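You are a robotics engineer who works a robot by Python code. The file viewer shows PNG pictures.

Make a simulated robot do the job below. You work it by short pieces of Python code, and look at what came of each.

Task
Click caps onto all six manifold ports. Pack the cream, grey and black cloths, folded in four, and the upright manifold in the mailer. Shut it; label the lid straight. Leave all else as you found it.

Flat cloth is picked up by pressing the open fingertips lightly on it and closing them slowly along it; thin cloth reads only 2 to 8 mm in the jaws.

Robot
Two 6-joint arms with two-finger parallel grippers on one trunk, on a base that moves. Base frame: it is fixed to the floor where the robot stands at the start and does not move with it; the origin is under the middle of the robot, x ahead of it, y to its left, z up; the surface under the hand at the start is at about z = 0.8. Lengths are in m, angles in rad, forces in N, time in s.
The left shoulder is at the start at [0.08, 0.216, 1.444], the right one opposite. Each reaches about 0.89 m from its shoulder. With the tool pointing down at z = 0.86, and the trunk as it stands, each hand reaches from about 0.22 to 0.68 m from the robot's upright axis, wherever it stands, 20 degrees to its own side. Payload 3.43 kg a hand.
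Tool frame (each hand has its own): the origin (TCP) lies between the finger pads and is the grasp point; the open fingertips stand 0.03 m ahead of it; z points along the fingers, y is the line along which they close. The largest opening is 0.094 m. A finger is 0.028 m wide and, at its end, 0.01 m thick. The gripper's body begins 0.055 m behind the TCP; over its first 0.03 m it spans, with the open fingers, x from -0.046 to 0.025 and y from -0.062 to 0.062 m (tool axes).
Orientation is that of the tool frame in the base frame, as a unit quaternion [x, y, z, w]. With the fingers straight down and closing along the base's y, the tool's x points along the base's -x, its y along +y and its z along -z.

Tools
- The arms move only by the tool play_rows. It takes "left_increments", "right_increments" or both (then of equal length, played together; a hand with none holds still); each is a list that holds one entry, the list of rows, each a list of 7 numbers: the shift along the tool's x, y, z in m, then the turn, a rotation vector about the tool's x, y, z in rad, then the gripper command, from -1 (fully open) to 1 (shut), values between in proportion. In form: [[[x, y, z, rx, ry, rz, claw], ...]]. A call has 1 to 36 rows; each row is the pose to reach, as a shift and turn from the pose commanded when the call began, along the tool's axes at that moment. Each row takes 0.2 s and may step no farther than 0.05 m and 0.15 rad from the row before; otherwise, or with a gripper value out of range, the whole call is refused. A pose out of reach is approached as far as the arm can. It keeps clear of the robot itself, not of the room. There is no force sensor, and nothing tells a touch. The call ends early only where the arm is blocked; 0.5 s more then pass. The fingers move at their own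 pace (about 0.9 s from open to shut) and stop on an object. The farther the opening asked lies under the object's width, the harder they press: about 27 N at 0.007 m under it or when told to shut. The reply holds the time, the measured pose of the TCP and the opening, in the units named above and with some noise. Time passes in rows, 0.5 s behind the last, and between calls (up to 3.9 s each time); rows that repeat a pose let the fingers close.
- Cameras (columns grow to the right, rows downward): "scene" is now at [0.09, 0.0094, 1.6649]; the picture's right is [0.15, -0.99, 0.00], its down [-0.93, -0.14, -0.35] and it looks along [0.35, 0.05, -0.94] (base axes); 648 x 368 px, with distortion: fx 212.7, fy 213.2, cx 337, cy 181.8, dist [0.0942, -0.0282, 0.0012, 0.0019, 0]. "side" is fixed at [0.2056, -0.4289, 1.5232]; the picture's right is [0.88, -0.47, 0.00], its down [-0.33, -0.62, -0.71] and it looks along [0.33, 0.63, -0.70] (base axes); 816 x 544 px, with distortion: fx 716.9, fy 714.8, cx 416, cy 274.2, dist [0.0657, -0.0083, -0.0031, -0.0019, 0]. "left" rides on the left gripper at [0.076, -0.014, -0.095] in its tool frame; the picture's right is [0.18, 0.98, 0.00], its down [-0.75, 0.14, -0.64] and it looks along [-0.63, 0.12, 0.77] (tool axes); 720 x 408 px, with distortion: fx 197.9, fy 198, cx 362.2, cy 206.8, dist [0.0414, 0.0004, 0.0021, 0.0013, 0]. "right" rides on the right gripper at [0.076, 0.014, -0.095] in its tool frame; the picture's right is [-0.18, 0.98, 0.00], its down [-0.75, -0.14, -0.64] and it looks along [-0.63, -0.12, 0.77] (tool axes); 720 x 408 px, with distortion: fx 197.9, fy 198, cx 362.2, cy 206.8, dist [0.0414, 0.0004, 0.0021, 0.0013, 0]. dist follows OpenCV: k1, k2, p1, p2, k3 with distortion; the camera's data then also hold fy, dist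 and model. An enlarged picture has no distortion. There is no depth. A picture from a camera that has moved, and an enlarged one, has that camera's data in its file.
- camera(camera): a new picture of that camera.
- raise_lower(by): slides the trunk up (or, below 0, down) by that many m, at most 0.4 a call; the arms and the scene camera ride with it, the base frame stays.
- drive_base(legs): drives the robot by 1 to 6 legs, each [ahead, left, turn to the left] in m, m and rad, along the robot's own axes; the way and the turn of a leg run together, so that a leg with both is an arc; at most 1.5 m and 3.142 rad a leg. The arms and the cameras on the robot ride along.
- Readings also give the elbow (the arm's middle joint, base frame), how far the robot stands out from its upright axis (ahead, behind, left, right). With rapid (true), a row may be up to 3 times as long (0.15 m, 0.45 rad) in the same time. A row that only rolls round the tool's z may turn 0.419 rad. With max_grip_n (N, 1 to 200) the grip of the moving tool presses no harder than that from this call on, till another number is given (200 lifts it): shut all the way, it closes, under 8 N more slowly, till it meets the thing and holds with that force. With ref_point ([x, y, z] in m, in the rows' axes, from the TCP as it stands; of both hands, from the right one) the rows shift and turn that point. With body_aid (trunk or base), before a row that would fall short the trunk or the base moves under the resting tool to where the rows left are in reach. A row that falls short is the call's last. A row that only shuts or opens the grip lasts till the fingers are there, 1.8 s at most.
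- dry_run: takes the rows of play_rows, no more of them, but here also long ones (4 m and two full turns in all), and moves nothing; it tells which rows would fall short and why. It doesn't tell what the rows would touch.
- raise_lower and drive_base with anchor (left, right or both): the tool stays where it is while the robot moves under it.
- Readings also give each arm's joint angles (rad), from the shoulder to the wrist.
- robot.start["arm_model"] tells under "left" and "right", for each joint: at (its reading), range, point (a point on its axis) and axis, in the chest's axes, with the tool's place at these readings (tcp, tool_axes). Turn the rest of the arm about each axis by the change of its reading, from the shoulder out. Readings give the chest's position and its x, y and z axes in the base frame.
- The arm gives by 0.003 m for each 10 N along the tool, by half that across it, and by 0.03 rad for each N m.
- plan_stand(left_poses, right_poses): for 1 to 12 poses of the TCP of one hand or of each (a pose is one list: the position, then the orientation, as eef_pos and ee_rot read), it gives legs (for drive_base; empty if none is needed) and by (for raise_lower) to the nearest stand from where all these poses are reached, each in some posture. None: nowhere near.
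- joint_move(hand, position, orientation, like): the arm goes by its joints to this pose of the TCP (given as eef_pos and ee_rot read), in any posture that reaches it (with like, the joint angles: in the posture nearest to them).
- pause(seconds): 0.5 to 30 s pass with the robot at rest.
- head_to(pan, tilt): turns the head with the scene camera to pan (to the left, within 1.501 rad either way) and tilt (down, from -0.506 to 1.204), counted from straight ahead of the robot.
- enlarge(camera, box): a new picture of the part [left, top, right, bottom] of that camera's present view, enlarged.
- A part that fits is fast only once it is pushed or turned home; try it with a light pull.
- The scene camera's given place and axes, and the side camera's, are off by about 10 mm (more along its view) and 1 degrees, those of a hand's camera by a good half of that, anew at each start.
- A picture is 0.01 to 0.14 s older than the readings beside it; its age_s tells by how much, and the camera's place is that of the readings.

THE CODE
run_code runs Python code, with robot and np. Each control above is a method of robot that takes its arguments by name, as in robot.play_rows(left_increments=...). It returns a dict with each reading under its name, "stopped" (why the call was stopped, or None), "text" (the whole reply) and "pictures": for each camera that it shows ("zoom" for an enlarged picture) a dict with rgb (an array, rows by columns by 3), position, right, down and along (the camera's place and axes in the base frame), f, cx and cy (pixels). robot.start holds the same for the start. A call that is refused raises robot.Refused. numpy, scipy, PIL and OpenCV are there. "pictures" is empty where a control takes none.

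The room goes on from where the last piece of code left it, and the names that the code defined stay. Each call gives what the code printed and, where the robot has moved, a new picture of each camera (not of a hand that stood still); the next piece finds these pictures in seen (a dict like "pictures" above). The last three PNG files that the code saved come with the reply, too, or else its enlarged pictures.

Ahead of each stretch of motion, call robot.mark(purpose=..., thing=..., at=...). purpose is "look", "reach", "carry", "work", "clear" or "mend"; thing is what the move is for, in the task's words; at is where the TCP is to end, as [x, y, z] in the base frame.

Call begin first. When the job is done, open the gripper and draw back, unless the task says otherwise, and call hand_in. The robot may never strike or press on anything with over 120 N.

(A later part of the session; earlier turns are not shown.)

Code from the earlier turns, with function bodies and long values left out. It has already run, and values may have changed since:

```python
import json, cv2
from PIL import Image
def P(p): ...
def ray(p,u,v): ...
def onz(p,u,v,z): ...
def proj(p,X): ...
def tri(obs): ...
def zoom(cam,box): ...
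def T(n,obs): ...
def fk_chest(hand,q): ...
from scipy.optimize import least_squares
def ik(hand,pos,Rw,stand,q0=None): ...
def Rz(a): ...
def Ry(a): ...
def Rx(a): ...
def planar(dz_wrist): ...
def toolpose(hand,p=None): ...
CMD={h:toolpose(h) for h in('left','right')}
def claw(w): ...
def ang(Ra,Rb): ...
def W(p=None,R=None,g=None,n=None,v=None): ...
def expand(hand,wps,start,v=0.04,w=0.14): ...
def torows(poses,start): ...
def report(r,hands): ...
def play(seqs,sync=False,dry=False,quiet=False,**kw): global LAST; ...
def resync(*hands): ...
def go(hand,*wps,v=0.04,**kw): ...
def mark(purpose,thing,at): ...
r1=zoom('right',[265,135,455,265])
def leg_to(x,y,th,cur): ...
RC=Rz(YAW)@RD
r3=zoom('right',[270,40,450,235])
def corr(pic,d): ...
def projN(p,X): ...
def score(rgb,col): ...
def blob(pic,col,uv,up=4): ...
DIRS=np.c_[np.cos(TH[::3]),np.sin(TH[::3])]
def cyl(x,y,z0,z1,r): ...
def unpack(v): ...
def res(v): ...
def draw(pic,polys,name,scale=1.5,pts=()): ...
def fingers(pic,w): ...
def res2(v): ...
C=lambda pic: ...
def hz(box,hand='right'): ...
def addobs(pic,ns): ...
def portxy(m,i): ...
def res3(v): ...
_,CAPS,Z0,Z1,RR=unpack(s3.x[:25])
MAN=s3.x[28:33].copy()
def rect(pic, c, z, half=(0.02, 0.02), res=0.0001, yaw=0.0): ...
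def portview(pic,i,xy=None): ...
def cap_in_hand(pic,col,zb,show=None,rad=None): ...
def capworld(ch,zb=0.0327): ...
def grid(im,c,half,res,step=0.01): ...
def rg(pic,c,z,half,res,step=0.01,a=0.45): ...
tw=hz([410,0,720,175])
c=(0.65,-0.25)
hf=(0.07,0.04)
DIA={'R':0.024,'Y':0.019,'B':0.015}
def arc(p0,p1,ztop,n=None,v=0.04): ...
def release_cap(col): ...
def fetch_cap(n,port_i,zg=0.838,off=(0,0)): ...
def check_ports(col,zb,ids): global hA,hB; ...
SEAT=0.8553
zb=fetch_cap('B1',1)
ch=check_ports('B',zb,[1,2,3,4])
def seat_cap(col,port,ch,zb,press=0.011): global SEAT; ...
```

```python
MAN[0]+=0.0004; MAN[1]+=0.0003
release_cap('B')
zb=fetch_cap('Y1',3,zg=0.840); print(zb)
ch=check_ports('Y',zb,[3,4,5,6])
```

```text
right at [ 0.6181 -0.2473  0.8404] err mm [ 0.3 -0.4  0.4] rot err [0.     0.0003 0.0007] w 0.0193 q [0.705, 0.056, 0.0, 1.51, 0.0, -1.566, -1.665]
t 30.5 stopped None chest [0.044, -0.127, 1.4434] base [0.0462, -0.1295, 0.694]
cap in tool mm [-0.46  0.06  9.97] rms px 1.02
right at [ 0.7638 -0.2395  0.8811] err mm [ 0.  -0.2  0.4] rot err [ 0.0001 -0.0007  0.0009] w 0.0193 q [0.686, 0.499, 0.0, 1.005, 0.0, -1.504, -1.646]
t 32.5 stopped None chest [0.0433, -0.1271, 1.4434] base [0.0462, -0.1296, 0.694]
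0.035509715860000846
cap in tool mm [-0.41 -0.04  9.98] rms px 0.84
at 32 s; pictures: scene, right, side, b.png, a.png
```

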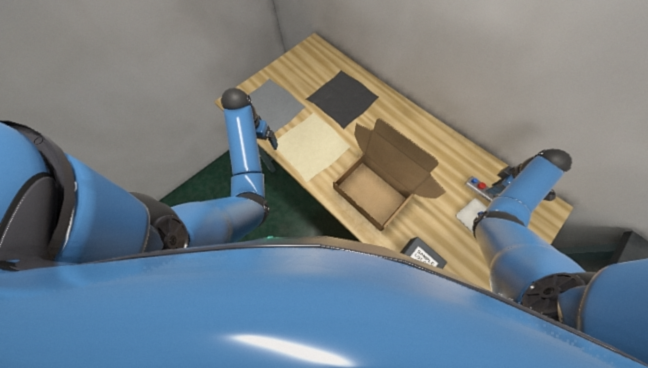

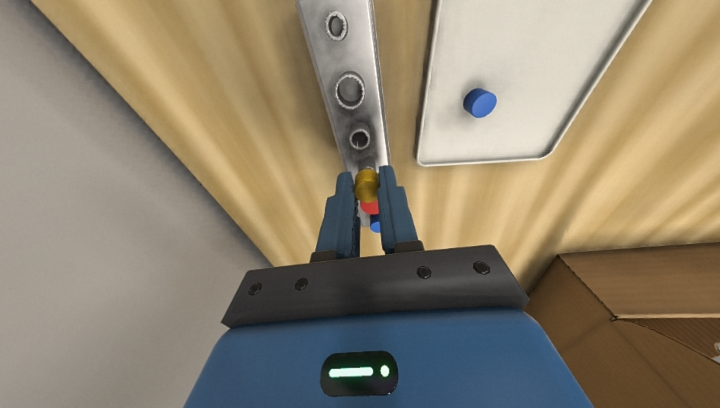

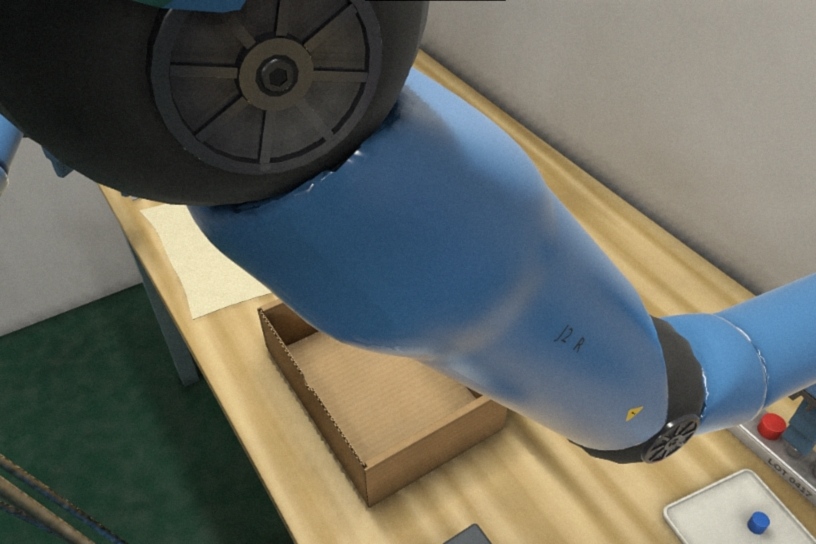

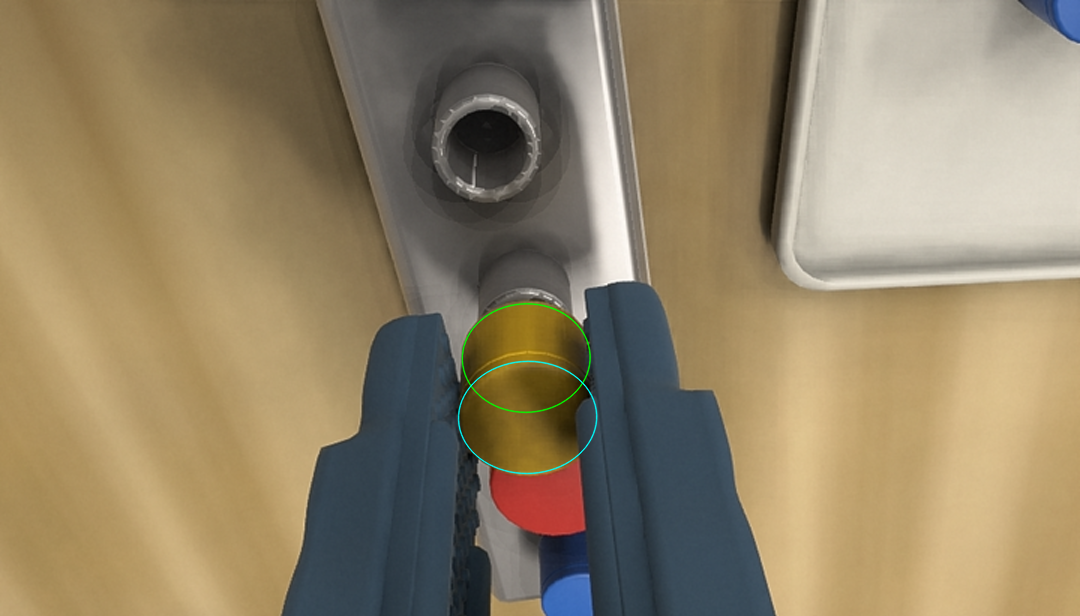

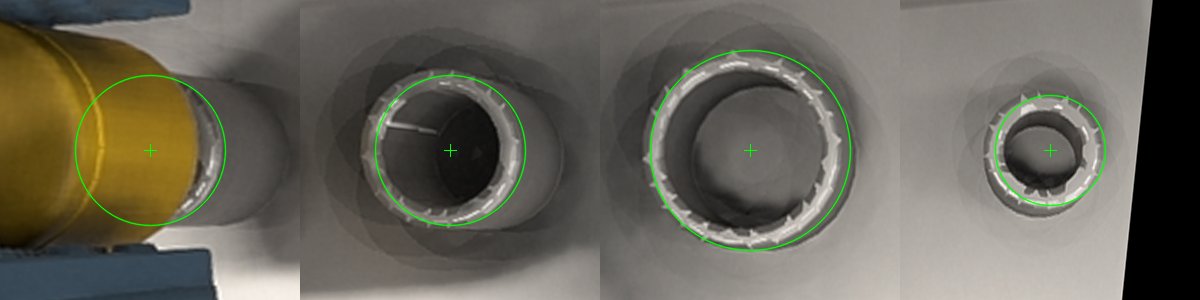

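```python
tw2=hz([410,0,720,175]); b2z=hz([430,55,540,150])
def cap_xy(pic,n):
    q=C(pic); col=n[0]; uv=projN(q,[*CAPS[n],0.817]); c=blob(pic,col,uv); sup=(c@DIRS.T).max(0)
    s=least_squares(lambda v:(projN(q,cyl(v[0],v[1],Z0,Z1[col],RR[col]))@DIRS.T).max(0)-sup,CAPS[n],x_scale=1e-3)
    print(n,s.x,'shift mm',(s.x-CAPS[n])*1000,'rms',np.sqrt(np.mean(s.fun**2)).round(2)); return s.x
CAPS['B2']=cap_xy(b2z,'B2')
c=(0.65,-0.275);hf=(0.07,0.06)
Image.fromarray(np.hstack([rg(C(p_),c,0.8084,hf,0.00025) for p_ in (r1,tw2)])).save('b.png')
MAN[0]+=0.0002; MAN[1]+=0.0007
seat_cap('Y',portxy(MAN,3),(ch[0],0.0001),zb)
```

```text
B2 [ 0.6748 -0.2786] shift mm [ 4.528  -0.6967] rms 3.86
corr mm [0.1896 0.9142] rim z 0.870759979092015 seat 0.8581599790920149
right at [ 0.7642 -0.2386  0.8636] err mm [ 0.2 -0.2 -0.2] rot err [-0.0001  0.0006  0.0008] w 0.0193 q [0.684, 0.515, 0.0, 0.927, 0.0, -1.442, -1.644]
t 33.6 stopped None chest [0.0443, -0.127, 1.4434] base [0.0463, -0.1295, 0.694]
right at [ 0.7639 -0.2388  0.8584] err mm [-0.  -0.4 11.2] rot err [-0.0008 -0.0031  0.0006] w 0.0193 q [0.684, 0.538, 0.0, 0.86, 0.0, -1.398, -1.646]
t 34.4 stopped None chest [0.0388, -0.1266, 1.4438] base [0.0461, -0.1296, 0.694]
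depth mm 12.399568931195315
right at [ 0.7643 -0.2387  0.8609] err mm [ 0.4 -0.3 -1.4] rot err [0.0018 0.0013 0.0008] w 0.0193 q [0.684, 0.517, 0.0, 0.915, 0.002, -1.433, -1.646]
t 35.6 stopped None chest [0.0447, -0.1271, 1.4434] base [0.0462, -0.1295, 0.694]
cap in tool mm [-0.68 -0.13 10.16] rms px 1.7
at 36 s; pictures: scene, right, side, b.png, a.png, c.png
```

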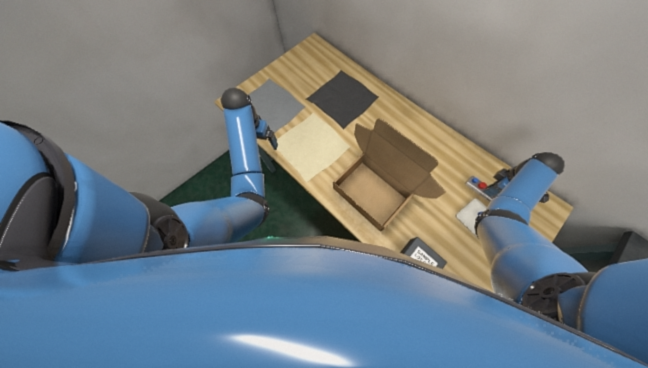

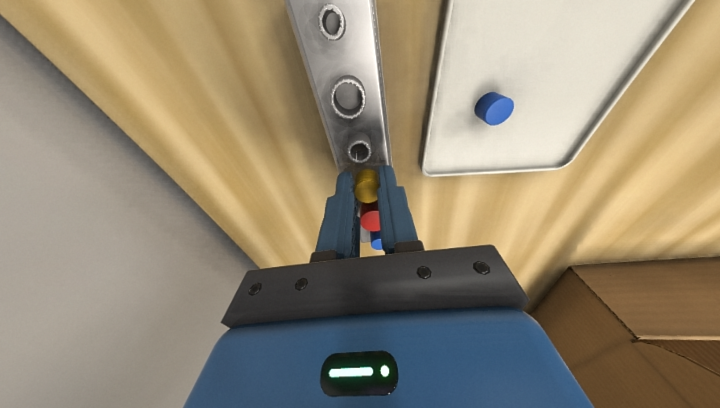

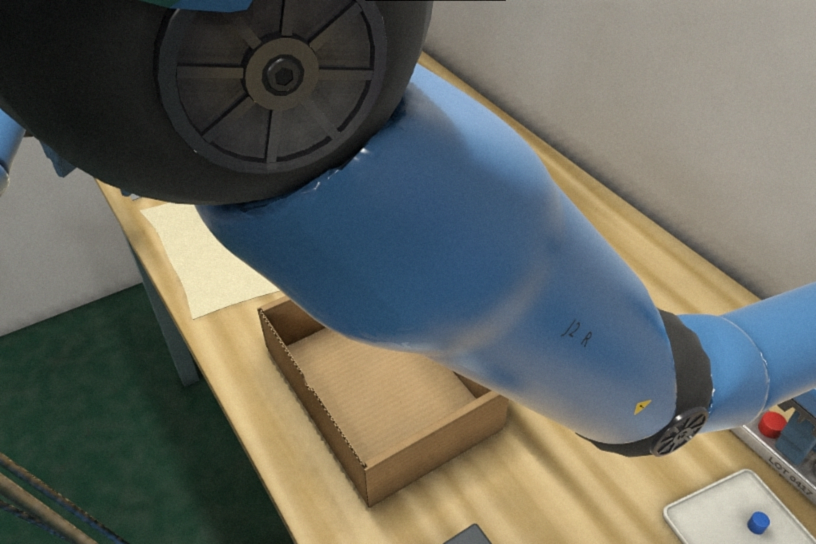

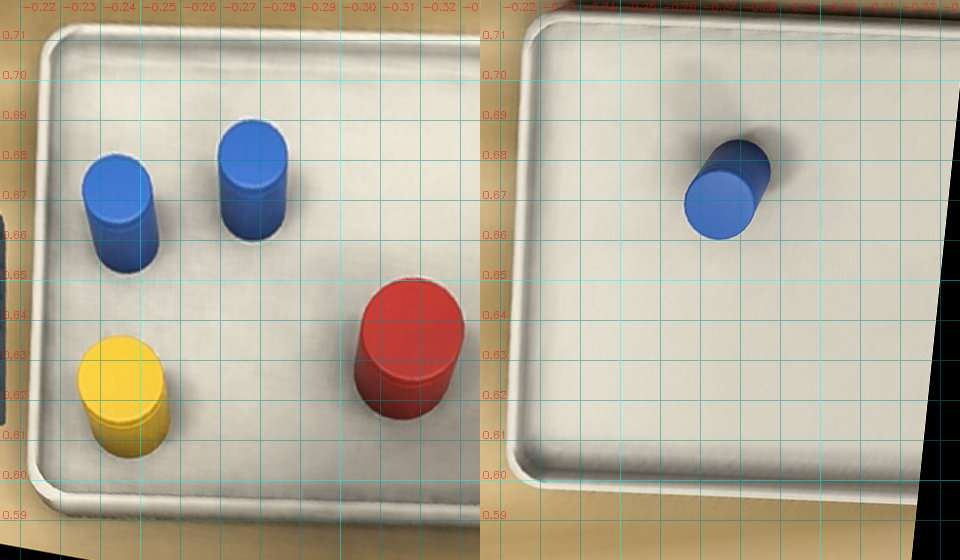

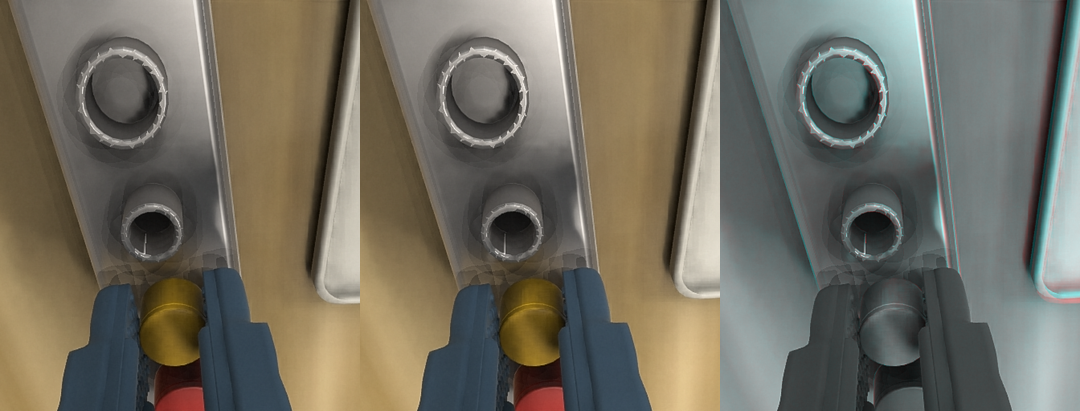

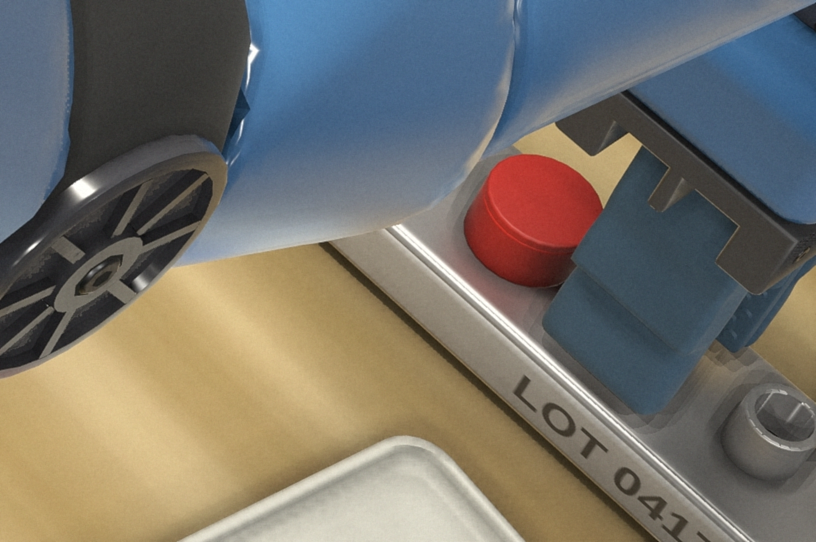

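```python
CAPS['B2']=np.array([0.6753,-0.2786]); CAPS['Y2']=CAPS['Y2']+[0.003,-0.0007]; CAPS['R2']=CAPS['R2']+[0.003,0.0]
import inspect
def fetch_cap(n,port_i,zg=0.838,off=(0,0),extra=0.012):
    col=n[0]; xy=CAPS[n]+off; nm={'R':'red','Y':'yellow','B':'blue'}[col]+' cap'
    mark('reach',nm,[*xy,zg])
    pts=arc(CMD['right'][0],[*xy,0.858],0.888)
    r=go('right',*[W(q,RC,claw(DIA[col]+extra),n=1) for q in pts],W([*xy,0.846],n=1),W([*xy,zg],n=1),W(n=1),W(g=claw(DIA[col]-0.012),n=1))
    zb=toolpose('right')[0][2]-Z0
    if abs(r['right_gripper_width']-DIA[col])>0.003: print('BAD GRIP'); return None
    global gz; gz=hz([270,40,450,235])
    ch=cap_in_hand(hz([320,130,430,235]),col,zb)
    pxy=portxy(MAN,port_i)-(RC@[ch[0],0.0001,0])[:2]; zh=MAN[4]+zb+0.010
    mark('carry',nm,[*pxy,MAN[4]+zb-0.0126])
    pts=arc([*xy,0.856],[*pxy,zh+0.004],zh+0.014)
    r=go('right',W([*xy,0.856],n=1),*[W(q,n=1) for q in pts],W([*pxy,zh],n=1),W(n=1))
    return zb
release_cap('Y')
zb=fetch_cap('Y2',4); print(zb)
Image.fromarray(gz['rgb']).save('c.png')
ch=check_ports('Y',zb,[4,5,6])
```

```text
right at [ 0.6746 -0.3723  0.8384] err mm [ 0.1 -0.5  0.4] rot err [ 0.0035 -0.0006  0.0005] w 0.0195 q [0.986, 0.283, 0.0, 1.206, 0.003, -1.489, -1.946]
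t 39.3 stopped None chest [0.0441, -0.127, 1.4434] base [0.0462, -0.1295, 0.694]
cap in tool mm [-0.62  0.04  9.91] rms px 1.05
right at [ 0.7669 -0.2697  0.8792] err mm [-0.2  0.1  0.5] rot err [0.0013 0.0003 0.0003] w 0.0195 q [0.744, 0.517, 0.0, 0.974, 0.002, -1.491, -1.703]
t 41.0 stopped None chest [0.0437, -0.1274, 1.4434] base [0.0462, -0.1296, 0.694]
0.03348710210885597
cap in tool mm [-5.35  0.47 13.58] rms px 6.48
at 41 s; pictures: scene, right, side, c.png, b.png, a.png
```

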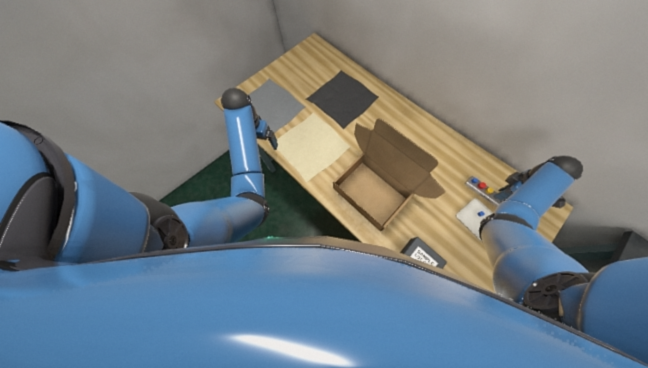

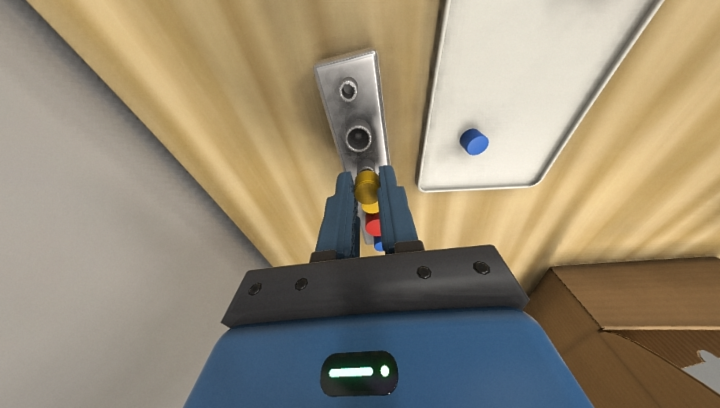

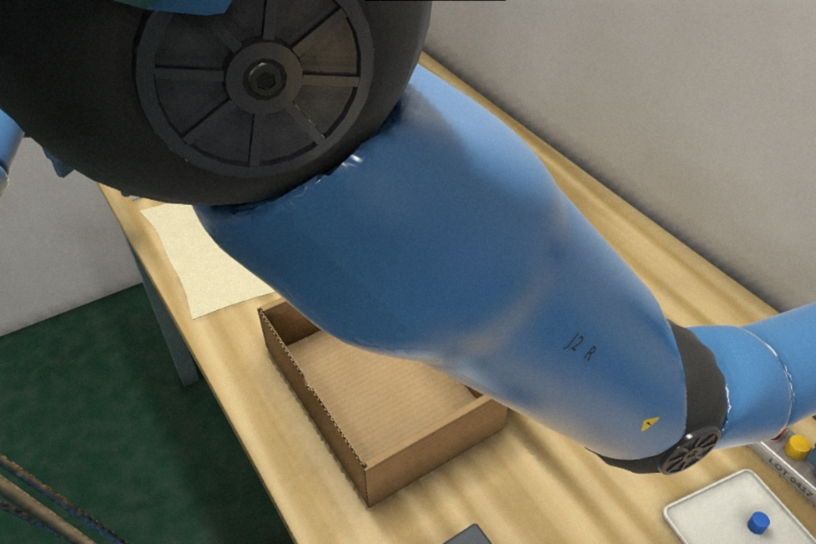

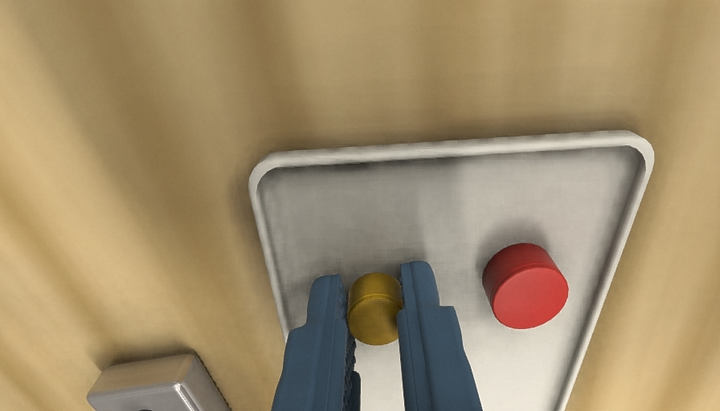

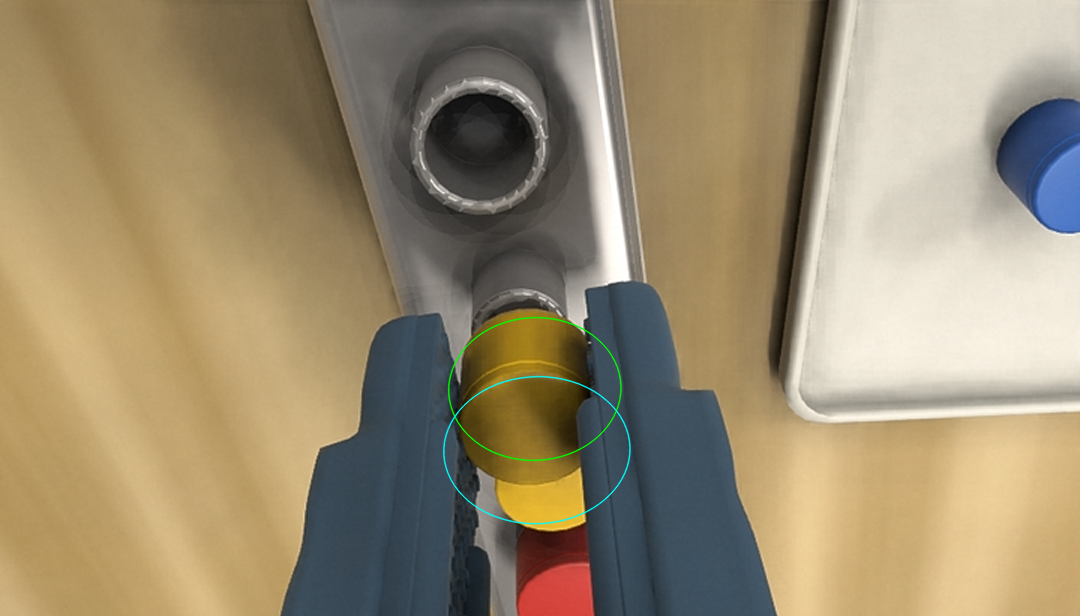

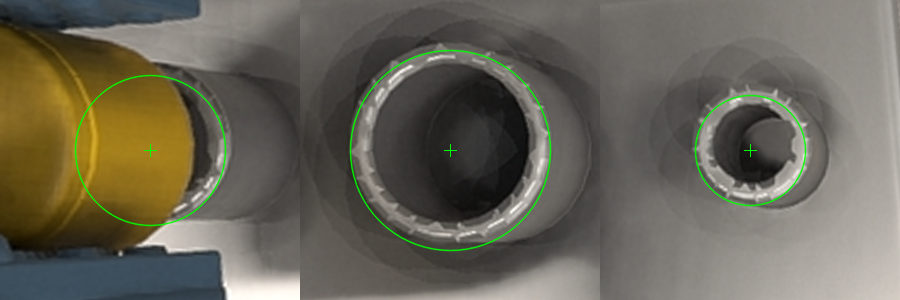

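```python
CAPS['R2']=cap_xy(gz,'R2')
MAN[0]+=0.0006; MAN[1]-=0.00015
seat_cap('Y',portxy(MAN,4),(-0.0006,0.0001),zb)
```

```text
R2 [ 0.6234 -0.376 ] shift mm [-0.8912 -0.401 ] rms 0.69
corr mm [ 0.783  -0.2323] rim z 0.8687373653408701 seat 0.8561373653408701
right at [ 0.7687 -0.2701  0.8619] err mm [ 0.8 -0.2  0.2] rot err [0.0008 0.002  0.0001] w 0.0195 q [0.745, 0.539, 0.0, 0.88, 0.0, -1.421, -1.705]
t 42.1 stopped None chest [0.0443, -0.127, 1.4434] base [0.0462, -0.1295, 0.694]
right at [ 0.7681 -0.2704  0.8565] err mm [ 0.2 -0.5 11.4] rot err [ 0.0008 -0.004  -0.0006] w 0.0195 q [0.745, 0.562, 0.0, 0.812, 0.002, -1.374, -1.705]
t 43.0 stopped None chest [0.0387, -0.1263, 1.4438] base [0.0461, -0.1296, 0.694]
depth mm 12.244163596408452
right at [ 0.7687 -0.2703  0.8583] err mm [ 0.8 -0.4 -2.2] rot err [-0.0014  0.0017  0.0002] w 0.0195 q [0.744, 0.539, 0.0, 0.867, -0.002, -1.408, -1.703]
t 43.9 stopped None chest [0.0455, -0.1271, 1.4432] base [0.0464, -0.1295, 0.694]
cap in tool mm [-2.3   1.27 11.22] rms px 4.2
at 44 s; pictures: scene, right, side, a.png, c.png
```

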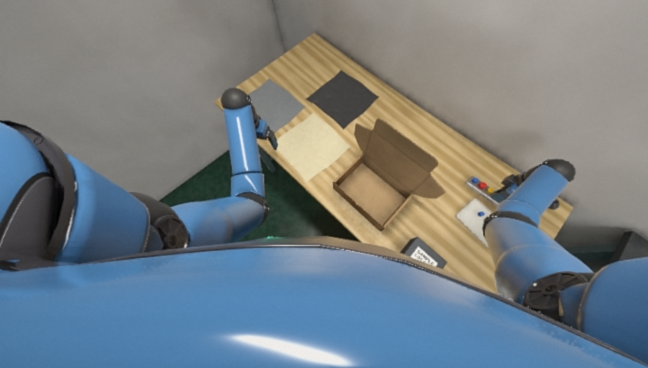

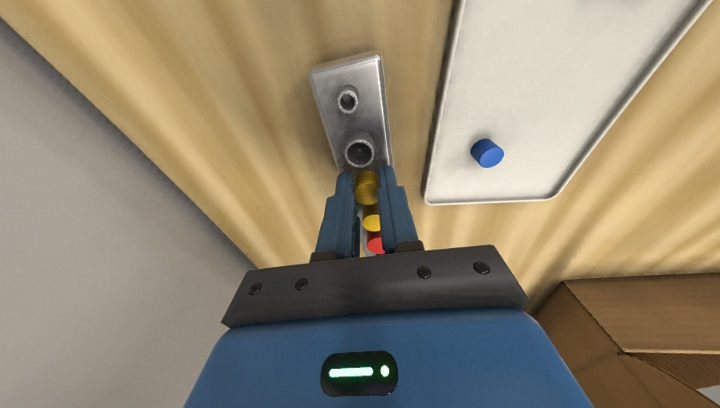

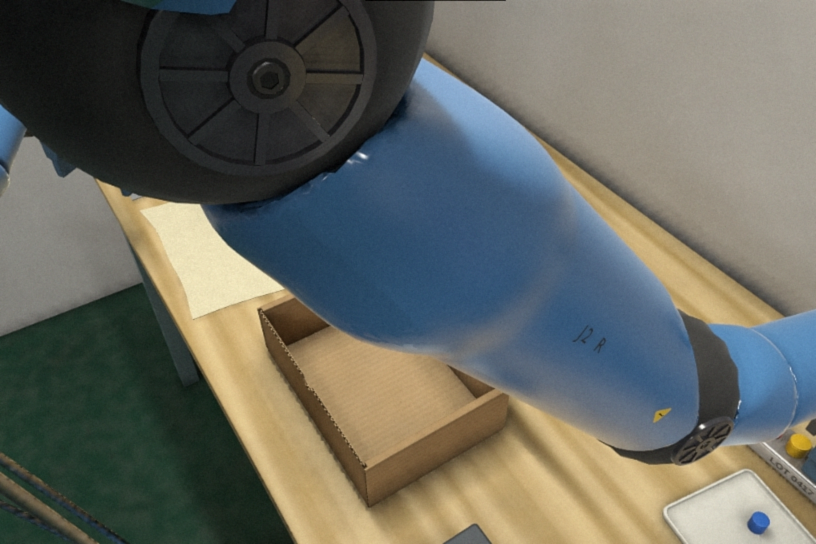

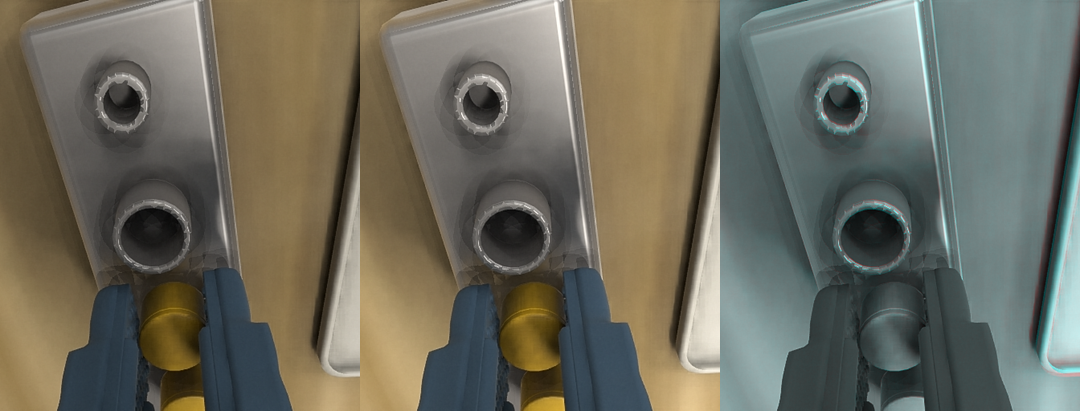

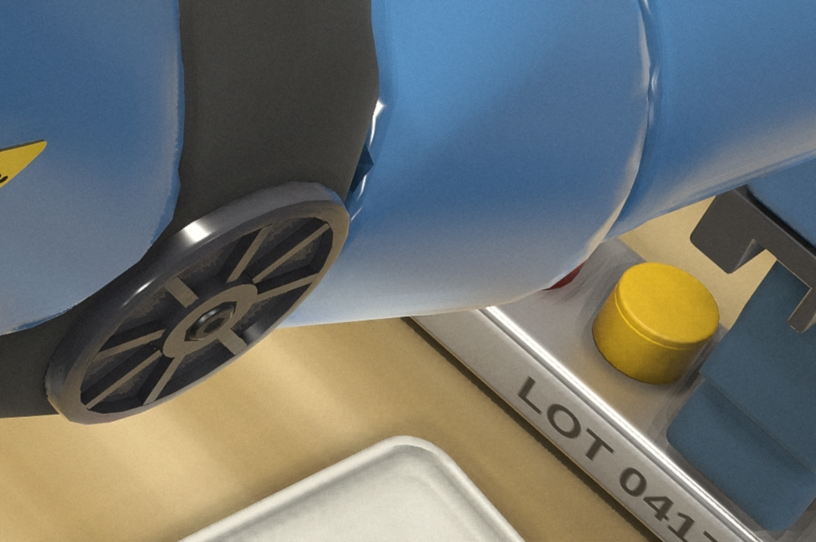

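```python
MAN[0]+=0.0003
release_cap('Y')
zb=fetch_cap('R2',5,zg=0.8385,extra=0.007); print(zb)
ch=check_ports('R',zb,[5,6])
CAPS['B2']=cap_xy(hz([420,120,530,215]),'B2')
```

```text
right at [ 0.6238 -0.3759  0.8385] err mm [ 0.4  0.1 -0. ] rot err [-0.0013  0.0019  0.0007] w 0.0233 q [1.028, 0.14, 0.0, 1.401, -0.002, -1.543, -1.988]
t 48.4 stopped None chest [0.0441, -0.1271, 1.4434] base [0.0462, -0.1295, 0.694]
cap in tool mm [-0.09  0.1  12.25] rms px 0.5
right at [ 0.7713 -0.3005  0.8794] err mm [ 0.2 -0.2  0.6] rot err [-0.001   0.0007  0.0006] w 0.0233 q [0.799, 0.545, 0.0, 0.925, -0.002, -1.471, -1.761]
t 50.4 stopped None chest [0.0433, -0.1273, 1.4434] base [0.0462, -0.1296, 0.694]
0.03359583262570787
cap in tool mm [ 0.08  0.21 12.37] rms px 0.94
B2 [ 0.6752 -0.2792] shift mm [-0.1171 -0.573 ] rms 2.34
at 50 s; pictures: scene, right, side, b.png, a.png
```

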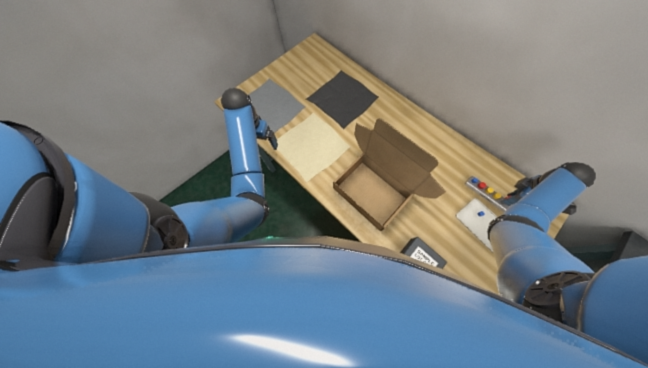

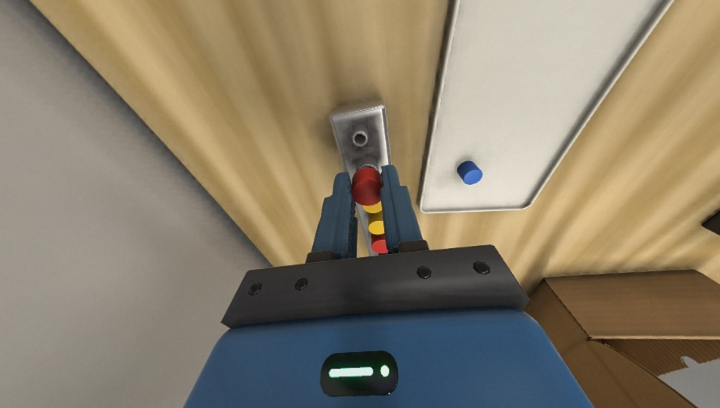

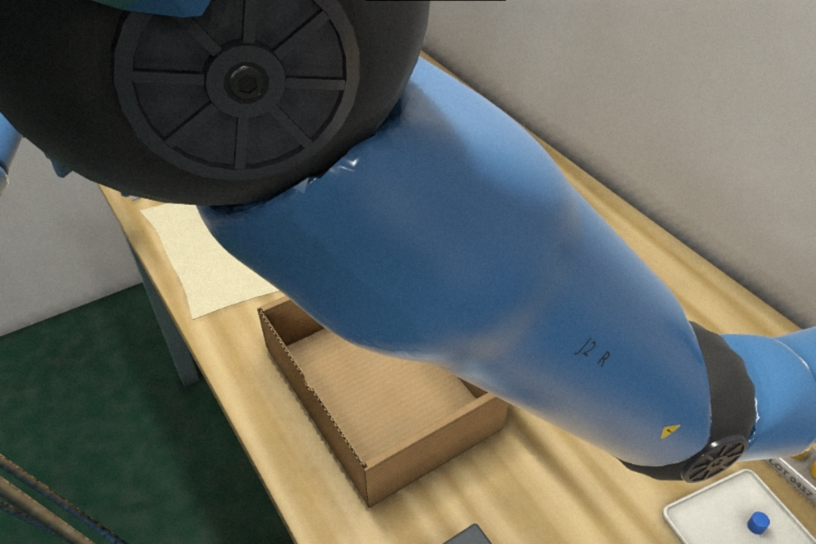

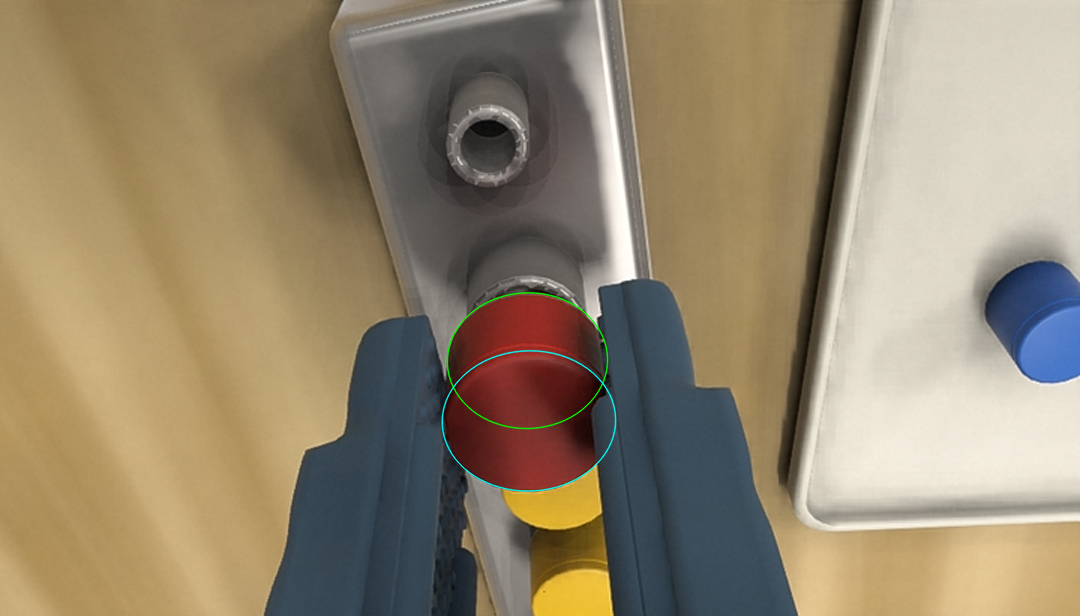

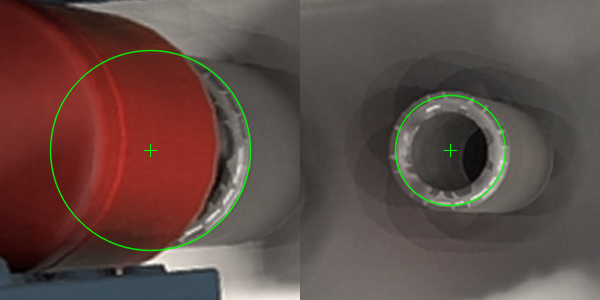

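```python
MAN[1]+=0.0001
seat_cap('R',portxy(MAN,5)-[0.0002,0],(0.0,0.00015),zb)
```

```text
corr mm [-0.3434  0.4156] rim z 0.868846095857722 seat 0.856246095857722
right at [ 0.7715 -0.3004  0.8618] err mm [ 0.8 -0.5 -0.1] rot err [-0.0013  0.0015  0.0006] w 0.0233 q [0.801, 0.562, 0.0, 0.84, -0.002, -1.403, -1.761]
t 51.4 stopped None chest [0.0444, -0.127, 1.4434] base [0.0463, -0.1295, 0.694]
right at [ 0.7711 -0.3004  0.8563] err mm [ 0.4 -0.5 11.1] rot err [-0.0022 -0.0008  0.0005] w 0.0233 q [0.801, 0.59, 0.0, 0.761, -0.002, -1.354, -1.761]
t 52.3 stopped None chest [0.0387, -0.1261, 1.4438] base [0.046, -0.1296, 0.694]
depth mm 12.510218324294442
right at [ 0.7713 -0.3002  0.8589] err mm [ 0.6 -0.3 -1.4] rot err [-0.0038  0.002   0.0002] w 0.0233 q [0.799, 0.564, 0.0, 0.826, -0.003, -1.393, -1.759]
t 53.4 stopped None chest [0.0445, -0.127, 1.4433] base [0.0463, -0.1295, 0.694]
cap in tool mm [-0.26  0.19 12.58] rms px 2.02
at 53 s; pictures: scene, right, side, a.png, c.png
```

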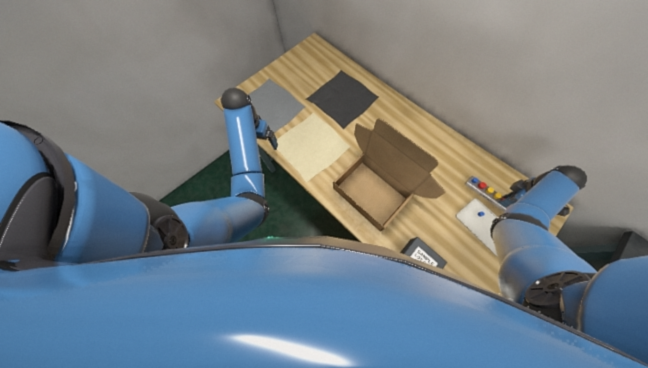

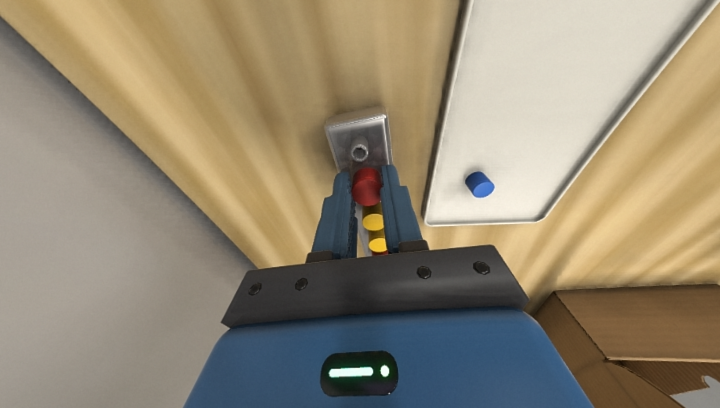

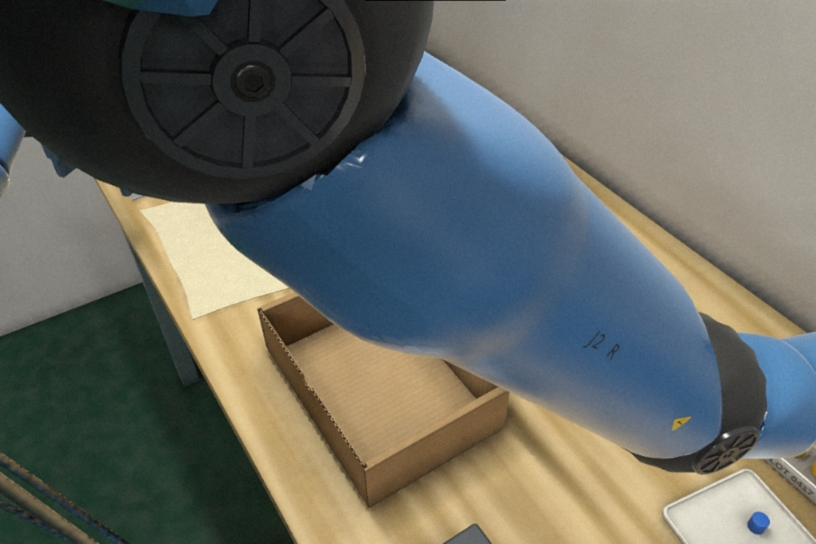

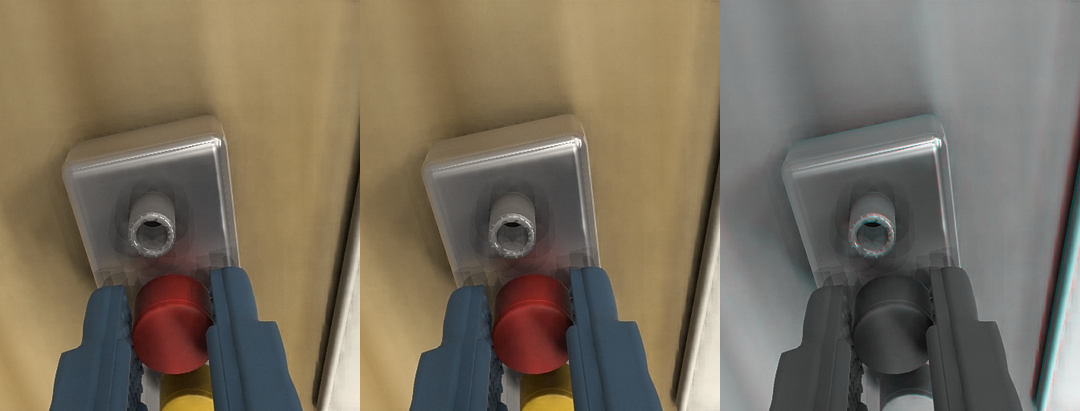

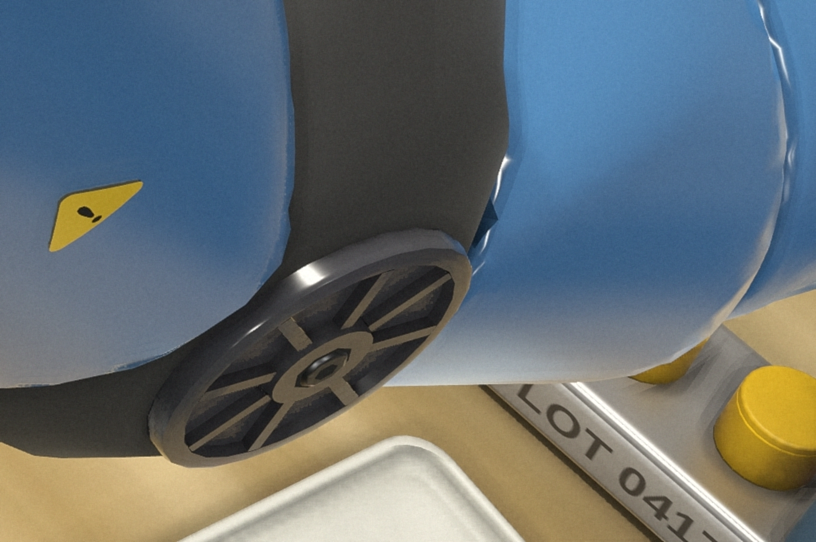

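```python
release_cap('R')
zb=fetch_cap('B2',6,zg=0.838,extra=0.011); print(zb)
ch=check_ports('B',zb,[6])
im=rect(C(hA),portxy(MAN,6),MAN[4],(0.012,0.016),0.00004); cv2.circle(im,(400,300),int(0.0055/0.00004),(0,255,0),1,cv2.LINE_AA); cv2.line(im,(0,300),(800,300),(0,255,0),1); Image.fromarray(im).save('a.png')
```

```text
right at [ 0.6754 -0.2792  0.838 ] err mm [ 0.2 -0.  -0. ] rot err [ 0.0007 -0.0008  0.0012] w 0.0158 q [0.777, 0.23, 0.0, 1.279, 0.002, -1.508, -1.738]
t 56.7 stopped None chest [0.0441, -0.1269, 1.4434] base [0.0462, -0.1295, 0.694]
cap in tool mm [-0.8   0.01  7.91] rms px 1.52
right at [ 0.7741 -0.3321  0.8787] err mm [-0.1 -0.2  0.4] rot err [ 0.0004 -0.0013  0.0008] w 0.0158 q [0.859, 0.574, 0.0, 0.873, 0.0, -1.445, -1.82]
t 58.4 stopped None chest [0.0436, -0.1268, 1.4434] base [0.0462, -0.1295, 0.694]
0.03307150710754336
cap in tool mm [-0.66 -0.1   7.79] rms px 1.32
at 58 s; pictures: scene, right, side, b.png, a.png
```

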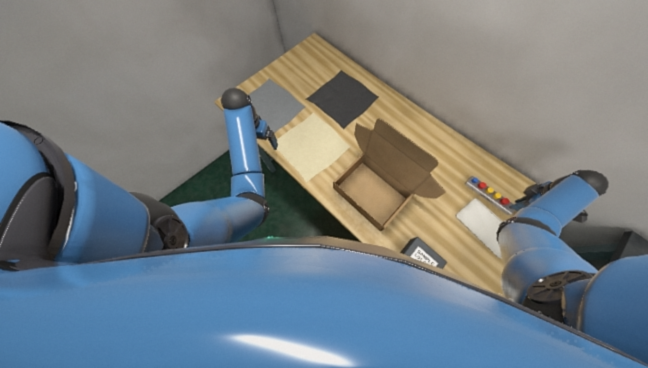

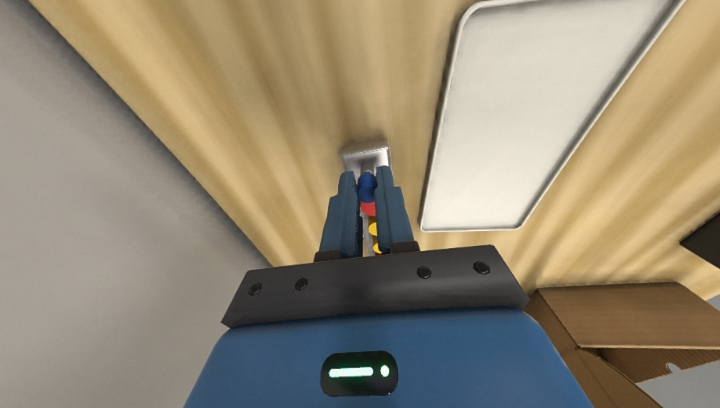

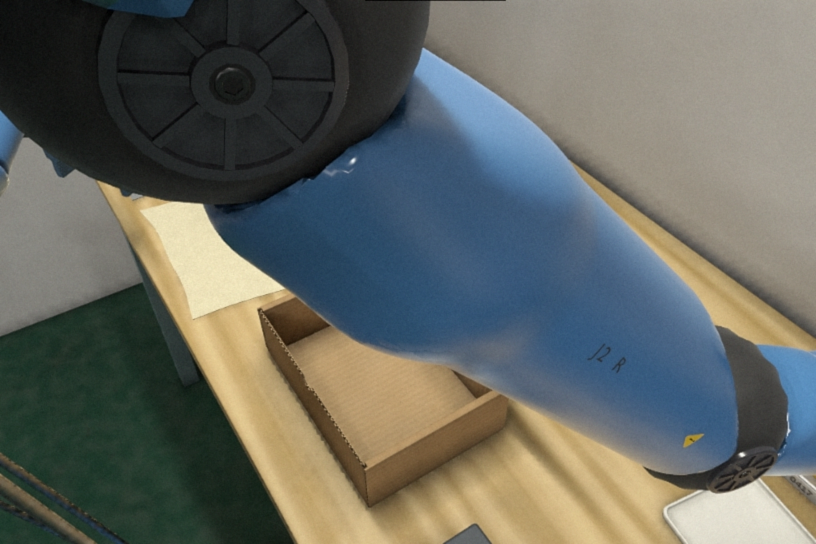

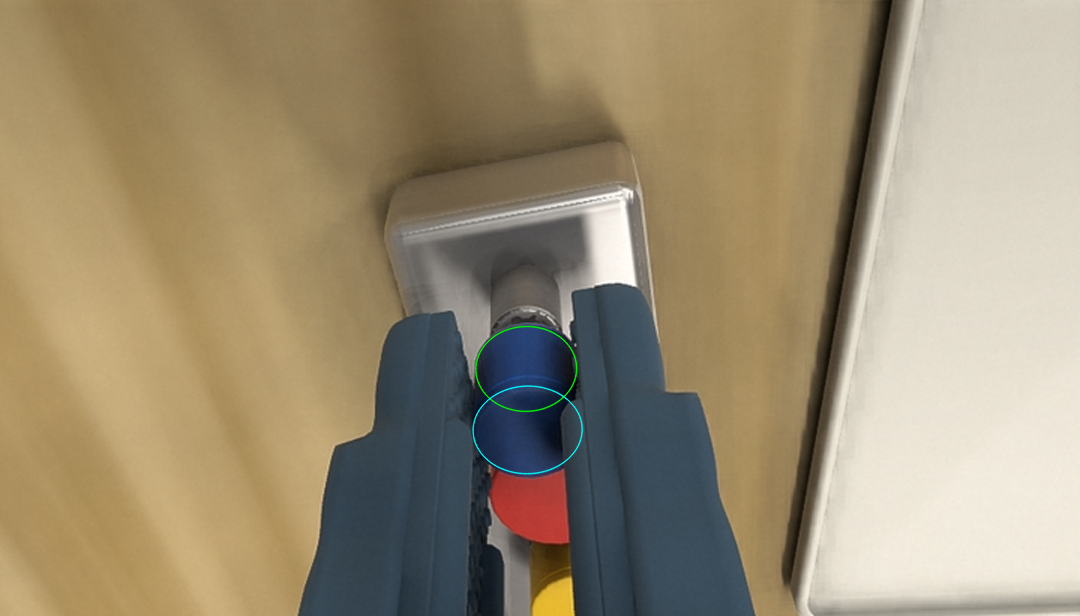

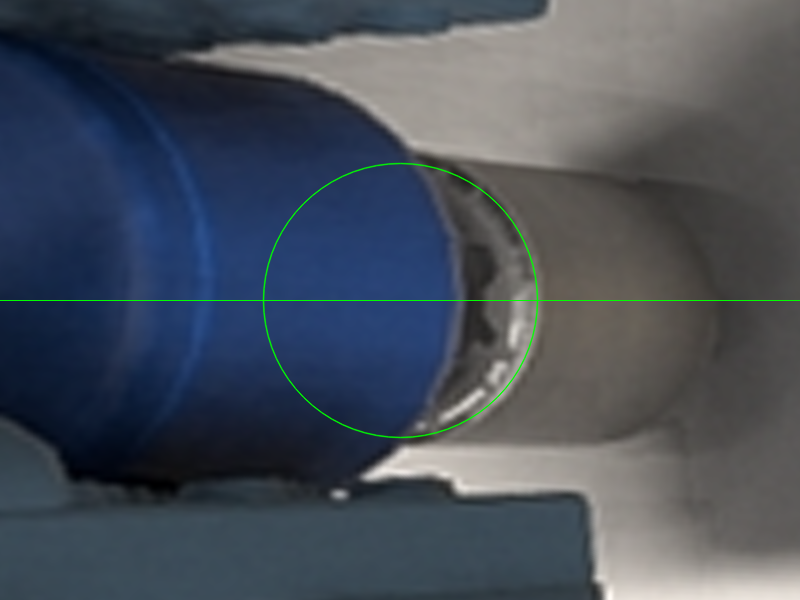

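```python
seat_cap('B',portxy(MAN,6)+[-0.0001,-0.0001],(-0.0007,0.0001),zb)
```

```text
corr mm [-0.0861  0.1785] rim z 0.8683217703395575 seat 0.8557217703395574
right at [ 0.7749 -0.3321  0.8614] err mm [ 0.8 -0.5  0.1] rot err [ 0.0004 -0.0002  0.0011] w 0.0158 q [0.859, 0.599, 0.0, 0.773, 0.0, -1.372, -1.82]
t 59.5 stopped None chest [0.0442, -0.1271, 1.4434] base [0.0462, -0.1296, 0.694]
right at [ 0.7741 -0.3323  0.8558] err mm [-0.  -0.6 11.1] rot err [ 0.0001 -0.0048  0.0005] w 0.0158 q [0.86, 0.627, 0.0, 0.693, 0.002, -1.319, -1.82]
t 60.5 stopped None chest [0.0388, -0.1258, 1.4438] base [0.0461, -0.1295, 0.694]
depth mm 12.477496615050931
right at [ 0.7748 -0.3321  0.859 ] err mm [ 0.7 -0.4 -0.8] rot err [-0.0023 -0.0017  0.0014] w 0.0158 q [0.859, 0.597, 0.0, 0.771, -0.002, -1.365, -1.819]
t 61.7 stopped None chest [0.0448, -0.1271, 1.4434] base [0.0462, -0.1295, 0.694]
cap in tool mm [-1.05 -0.08  8.06] rms px 1.74
at 62 s; pictures: scene, right, side, a.png, c.png
```

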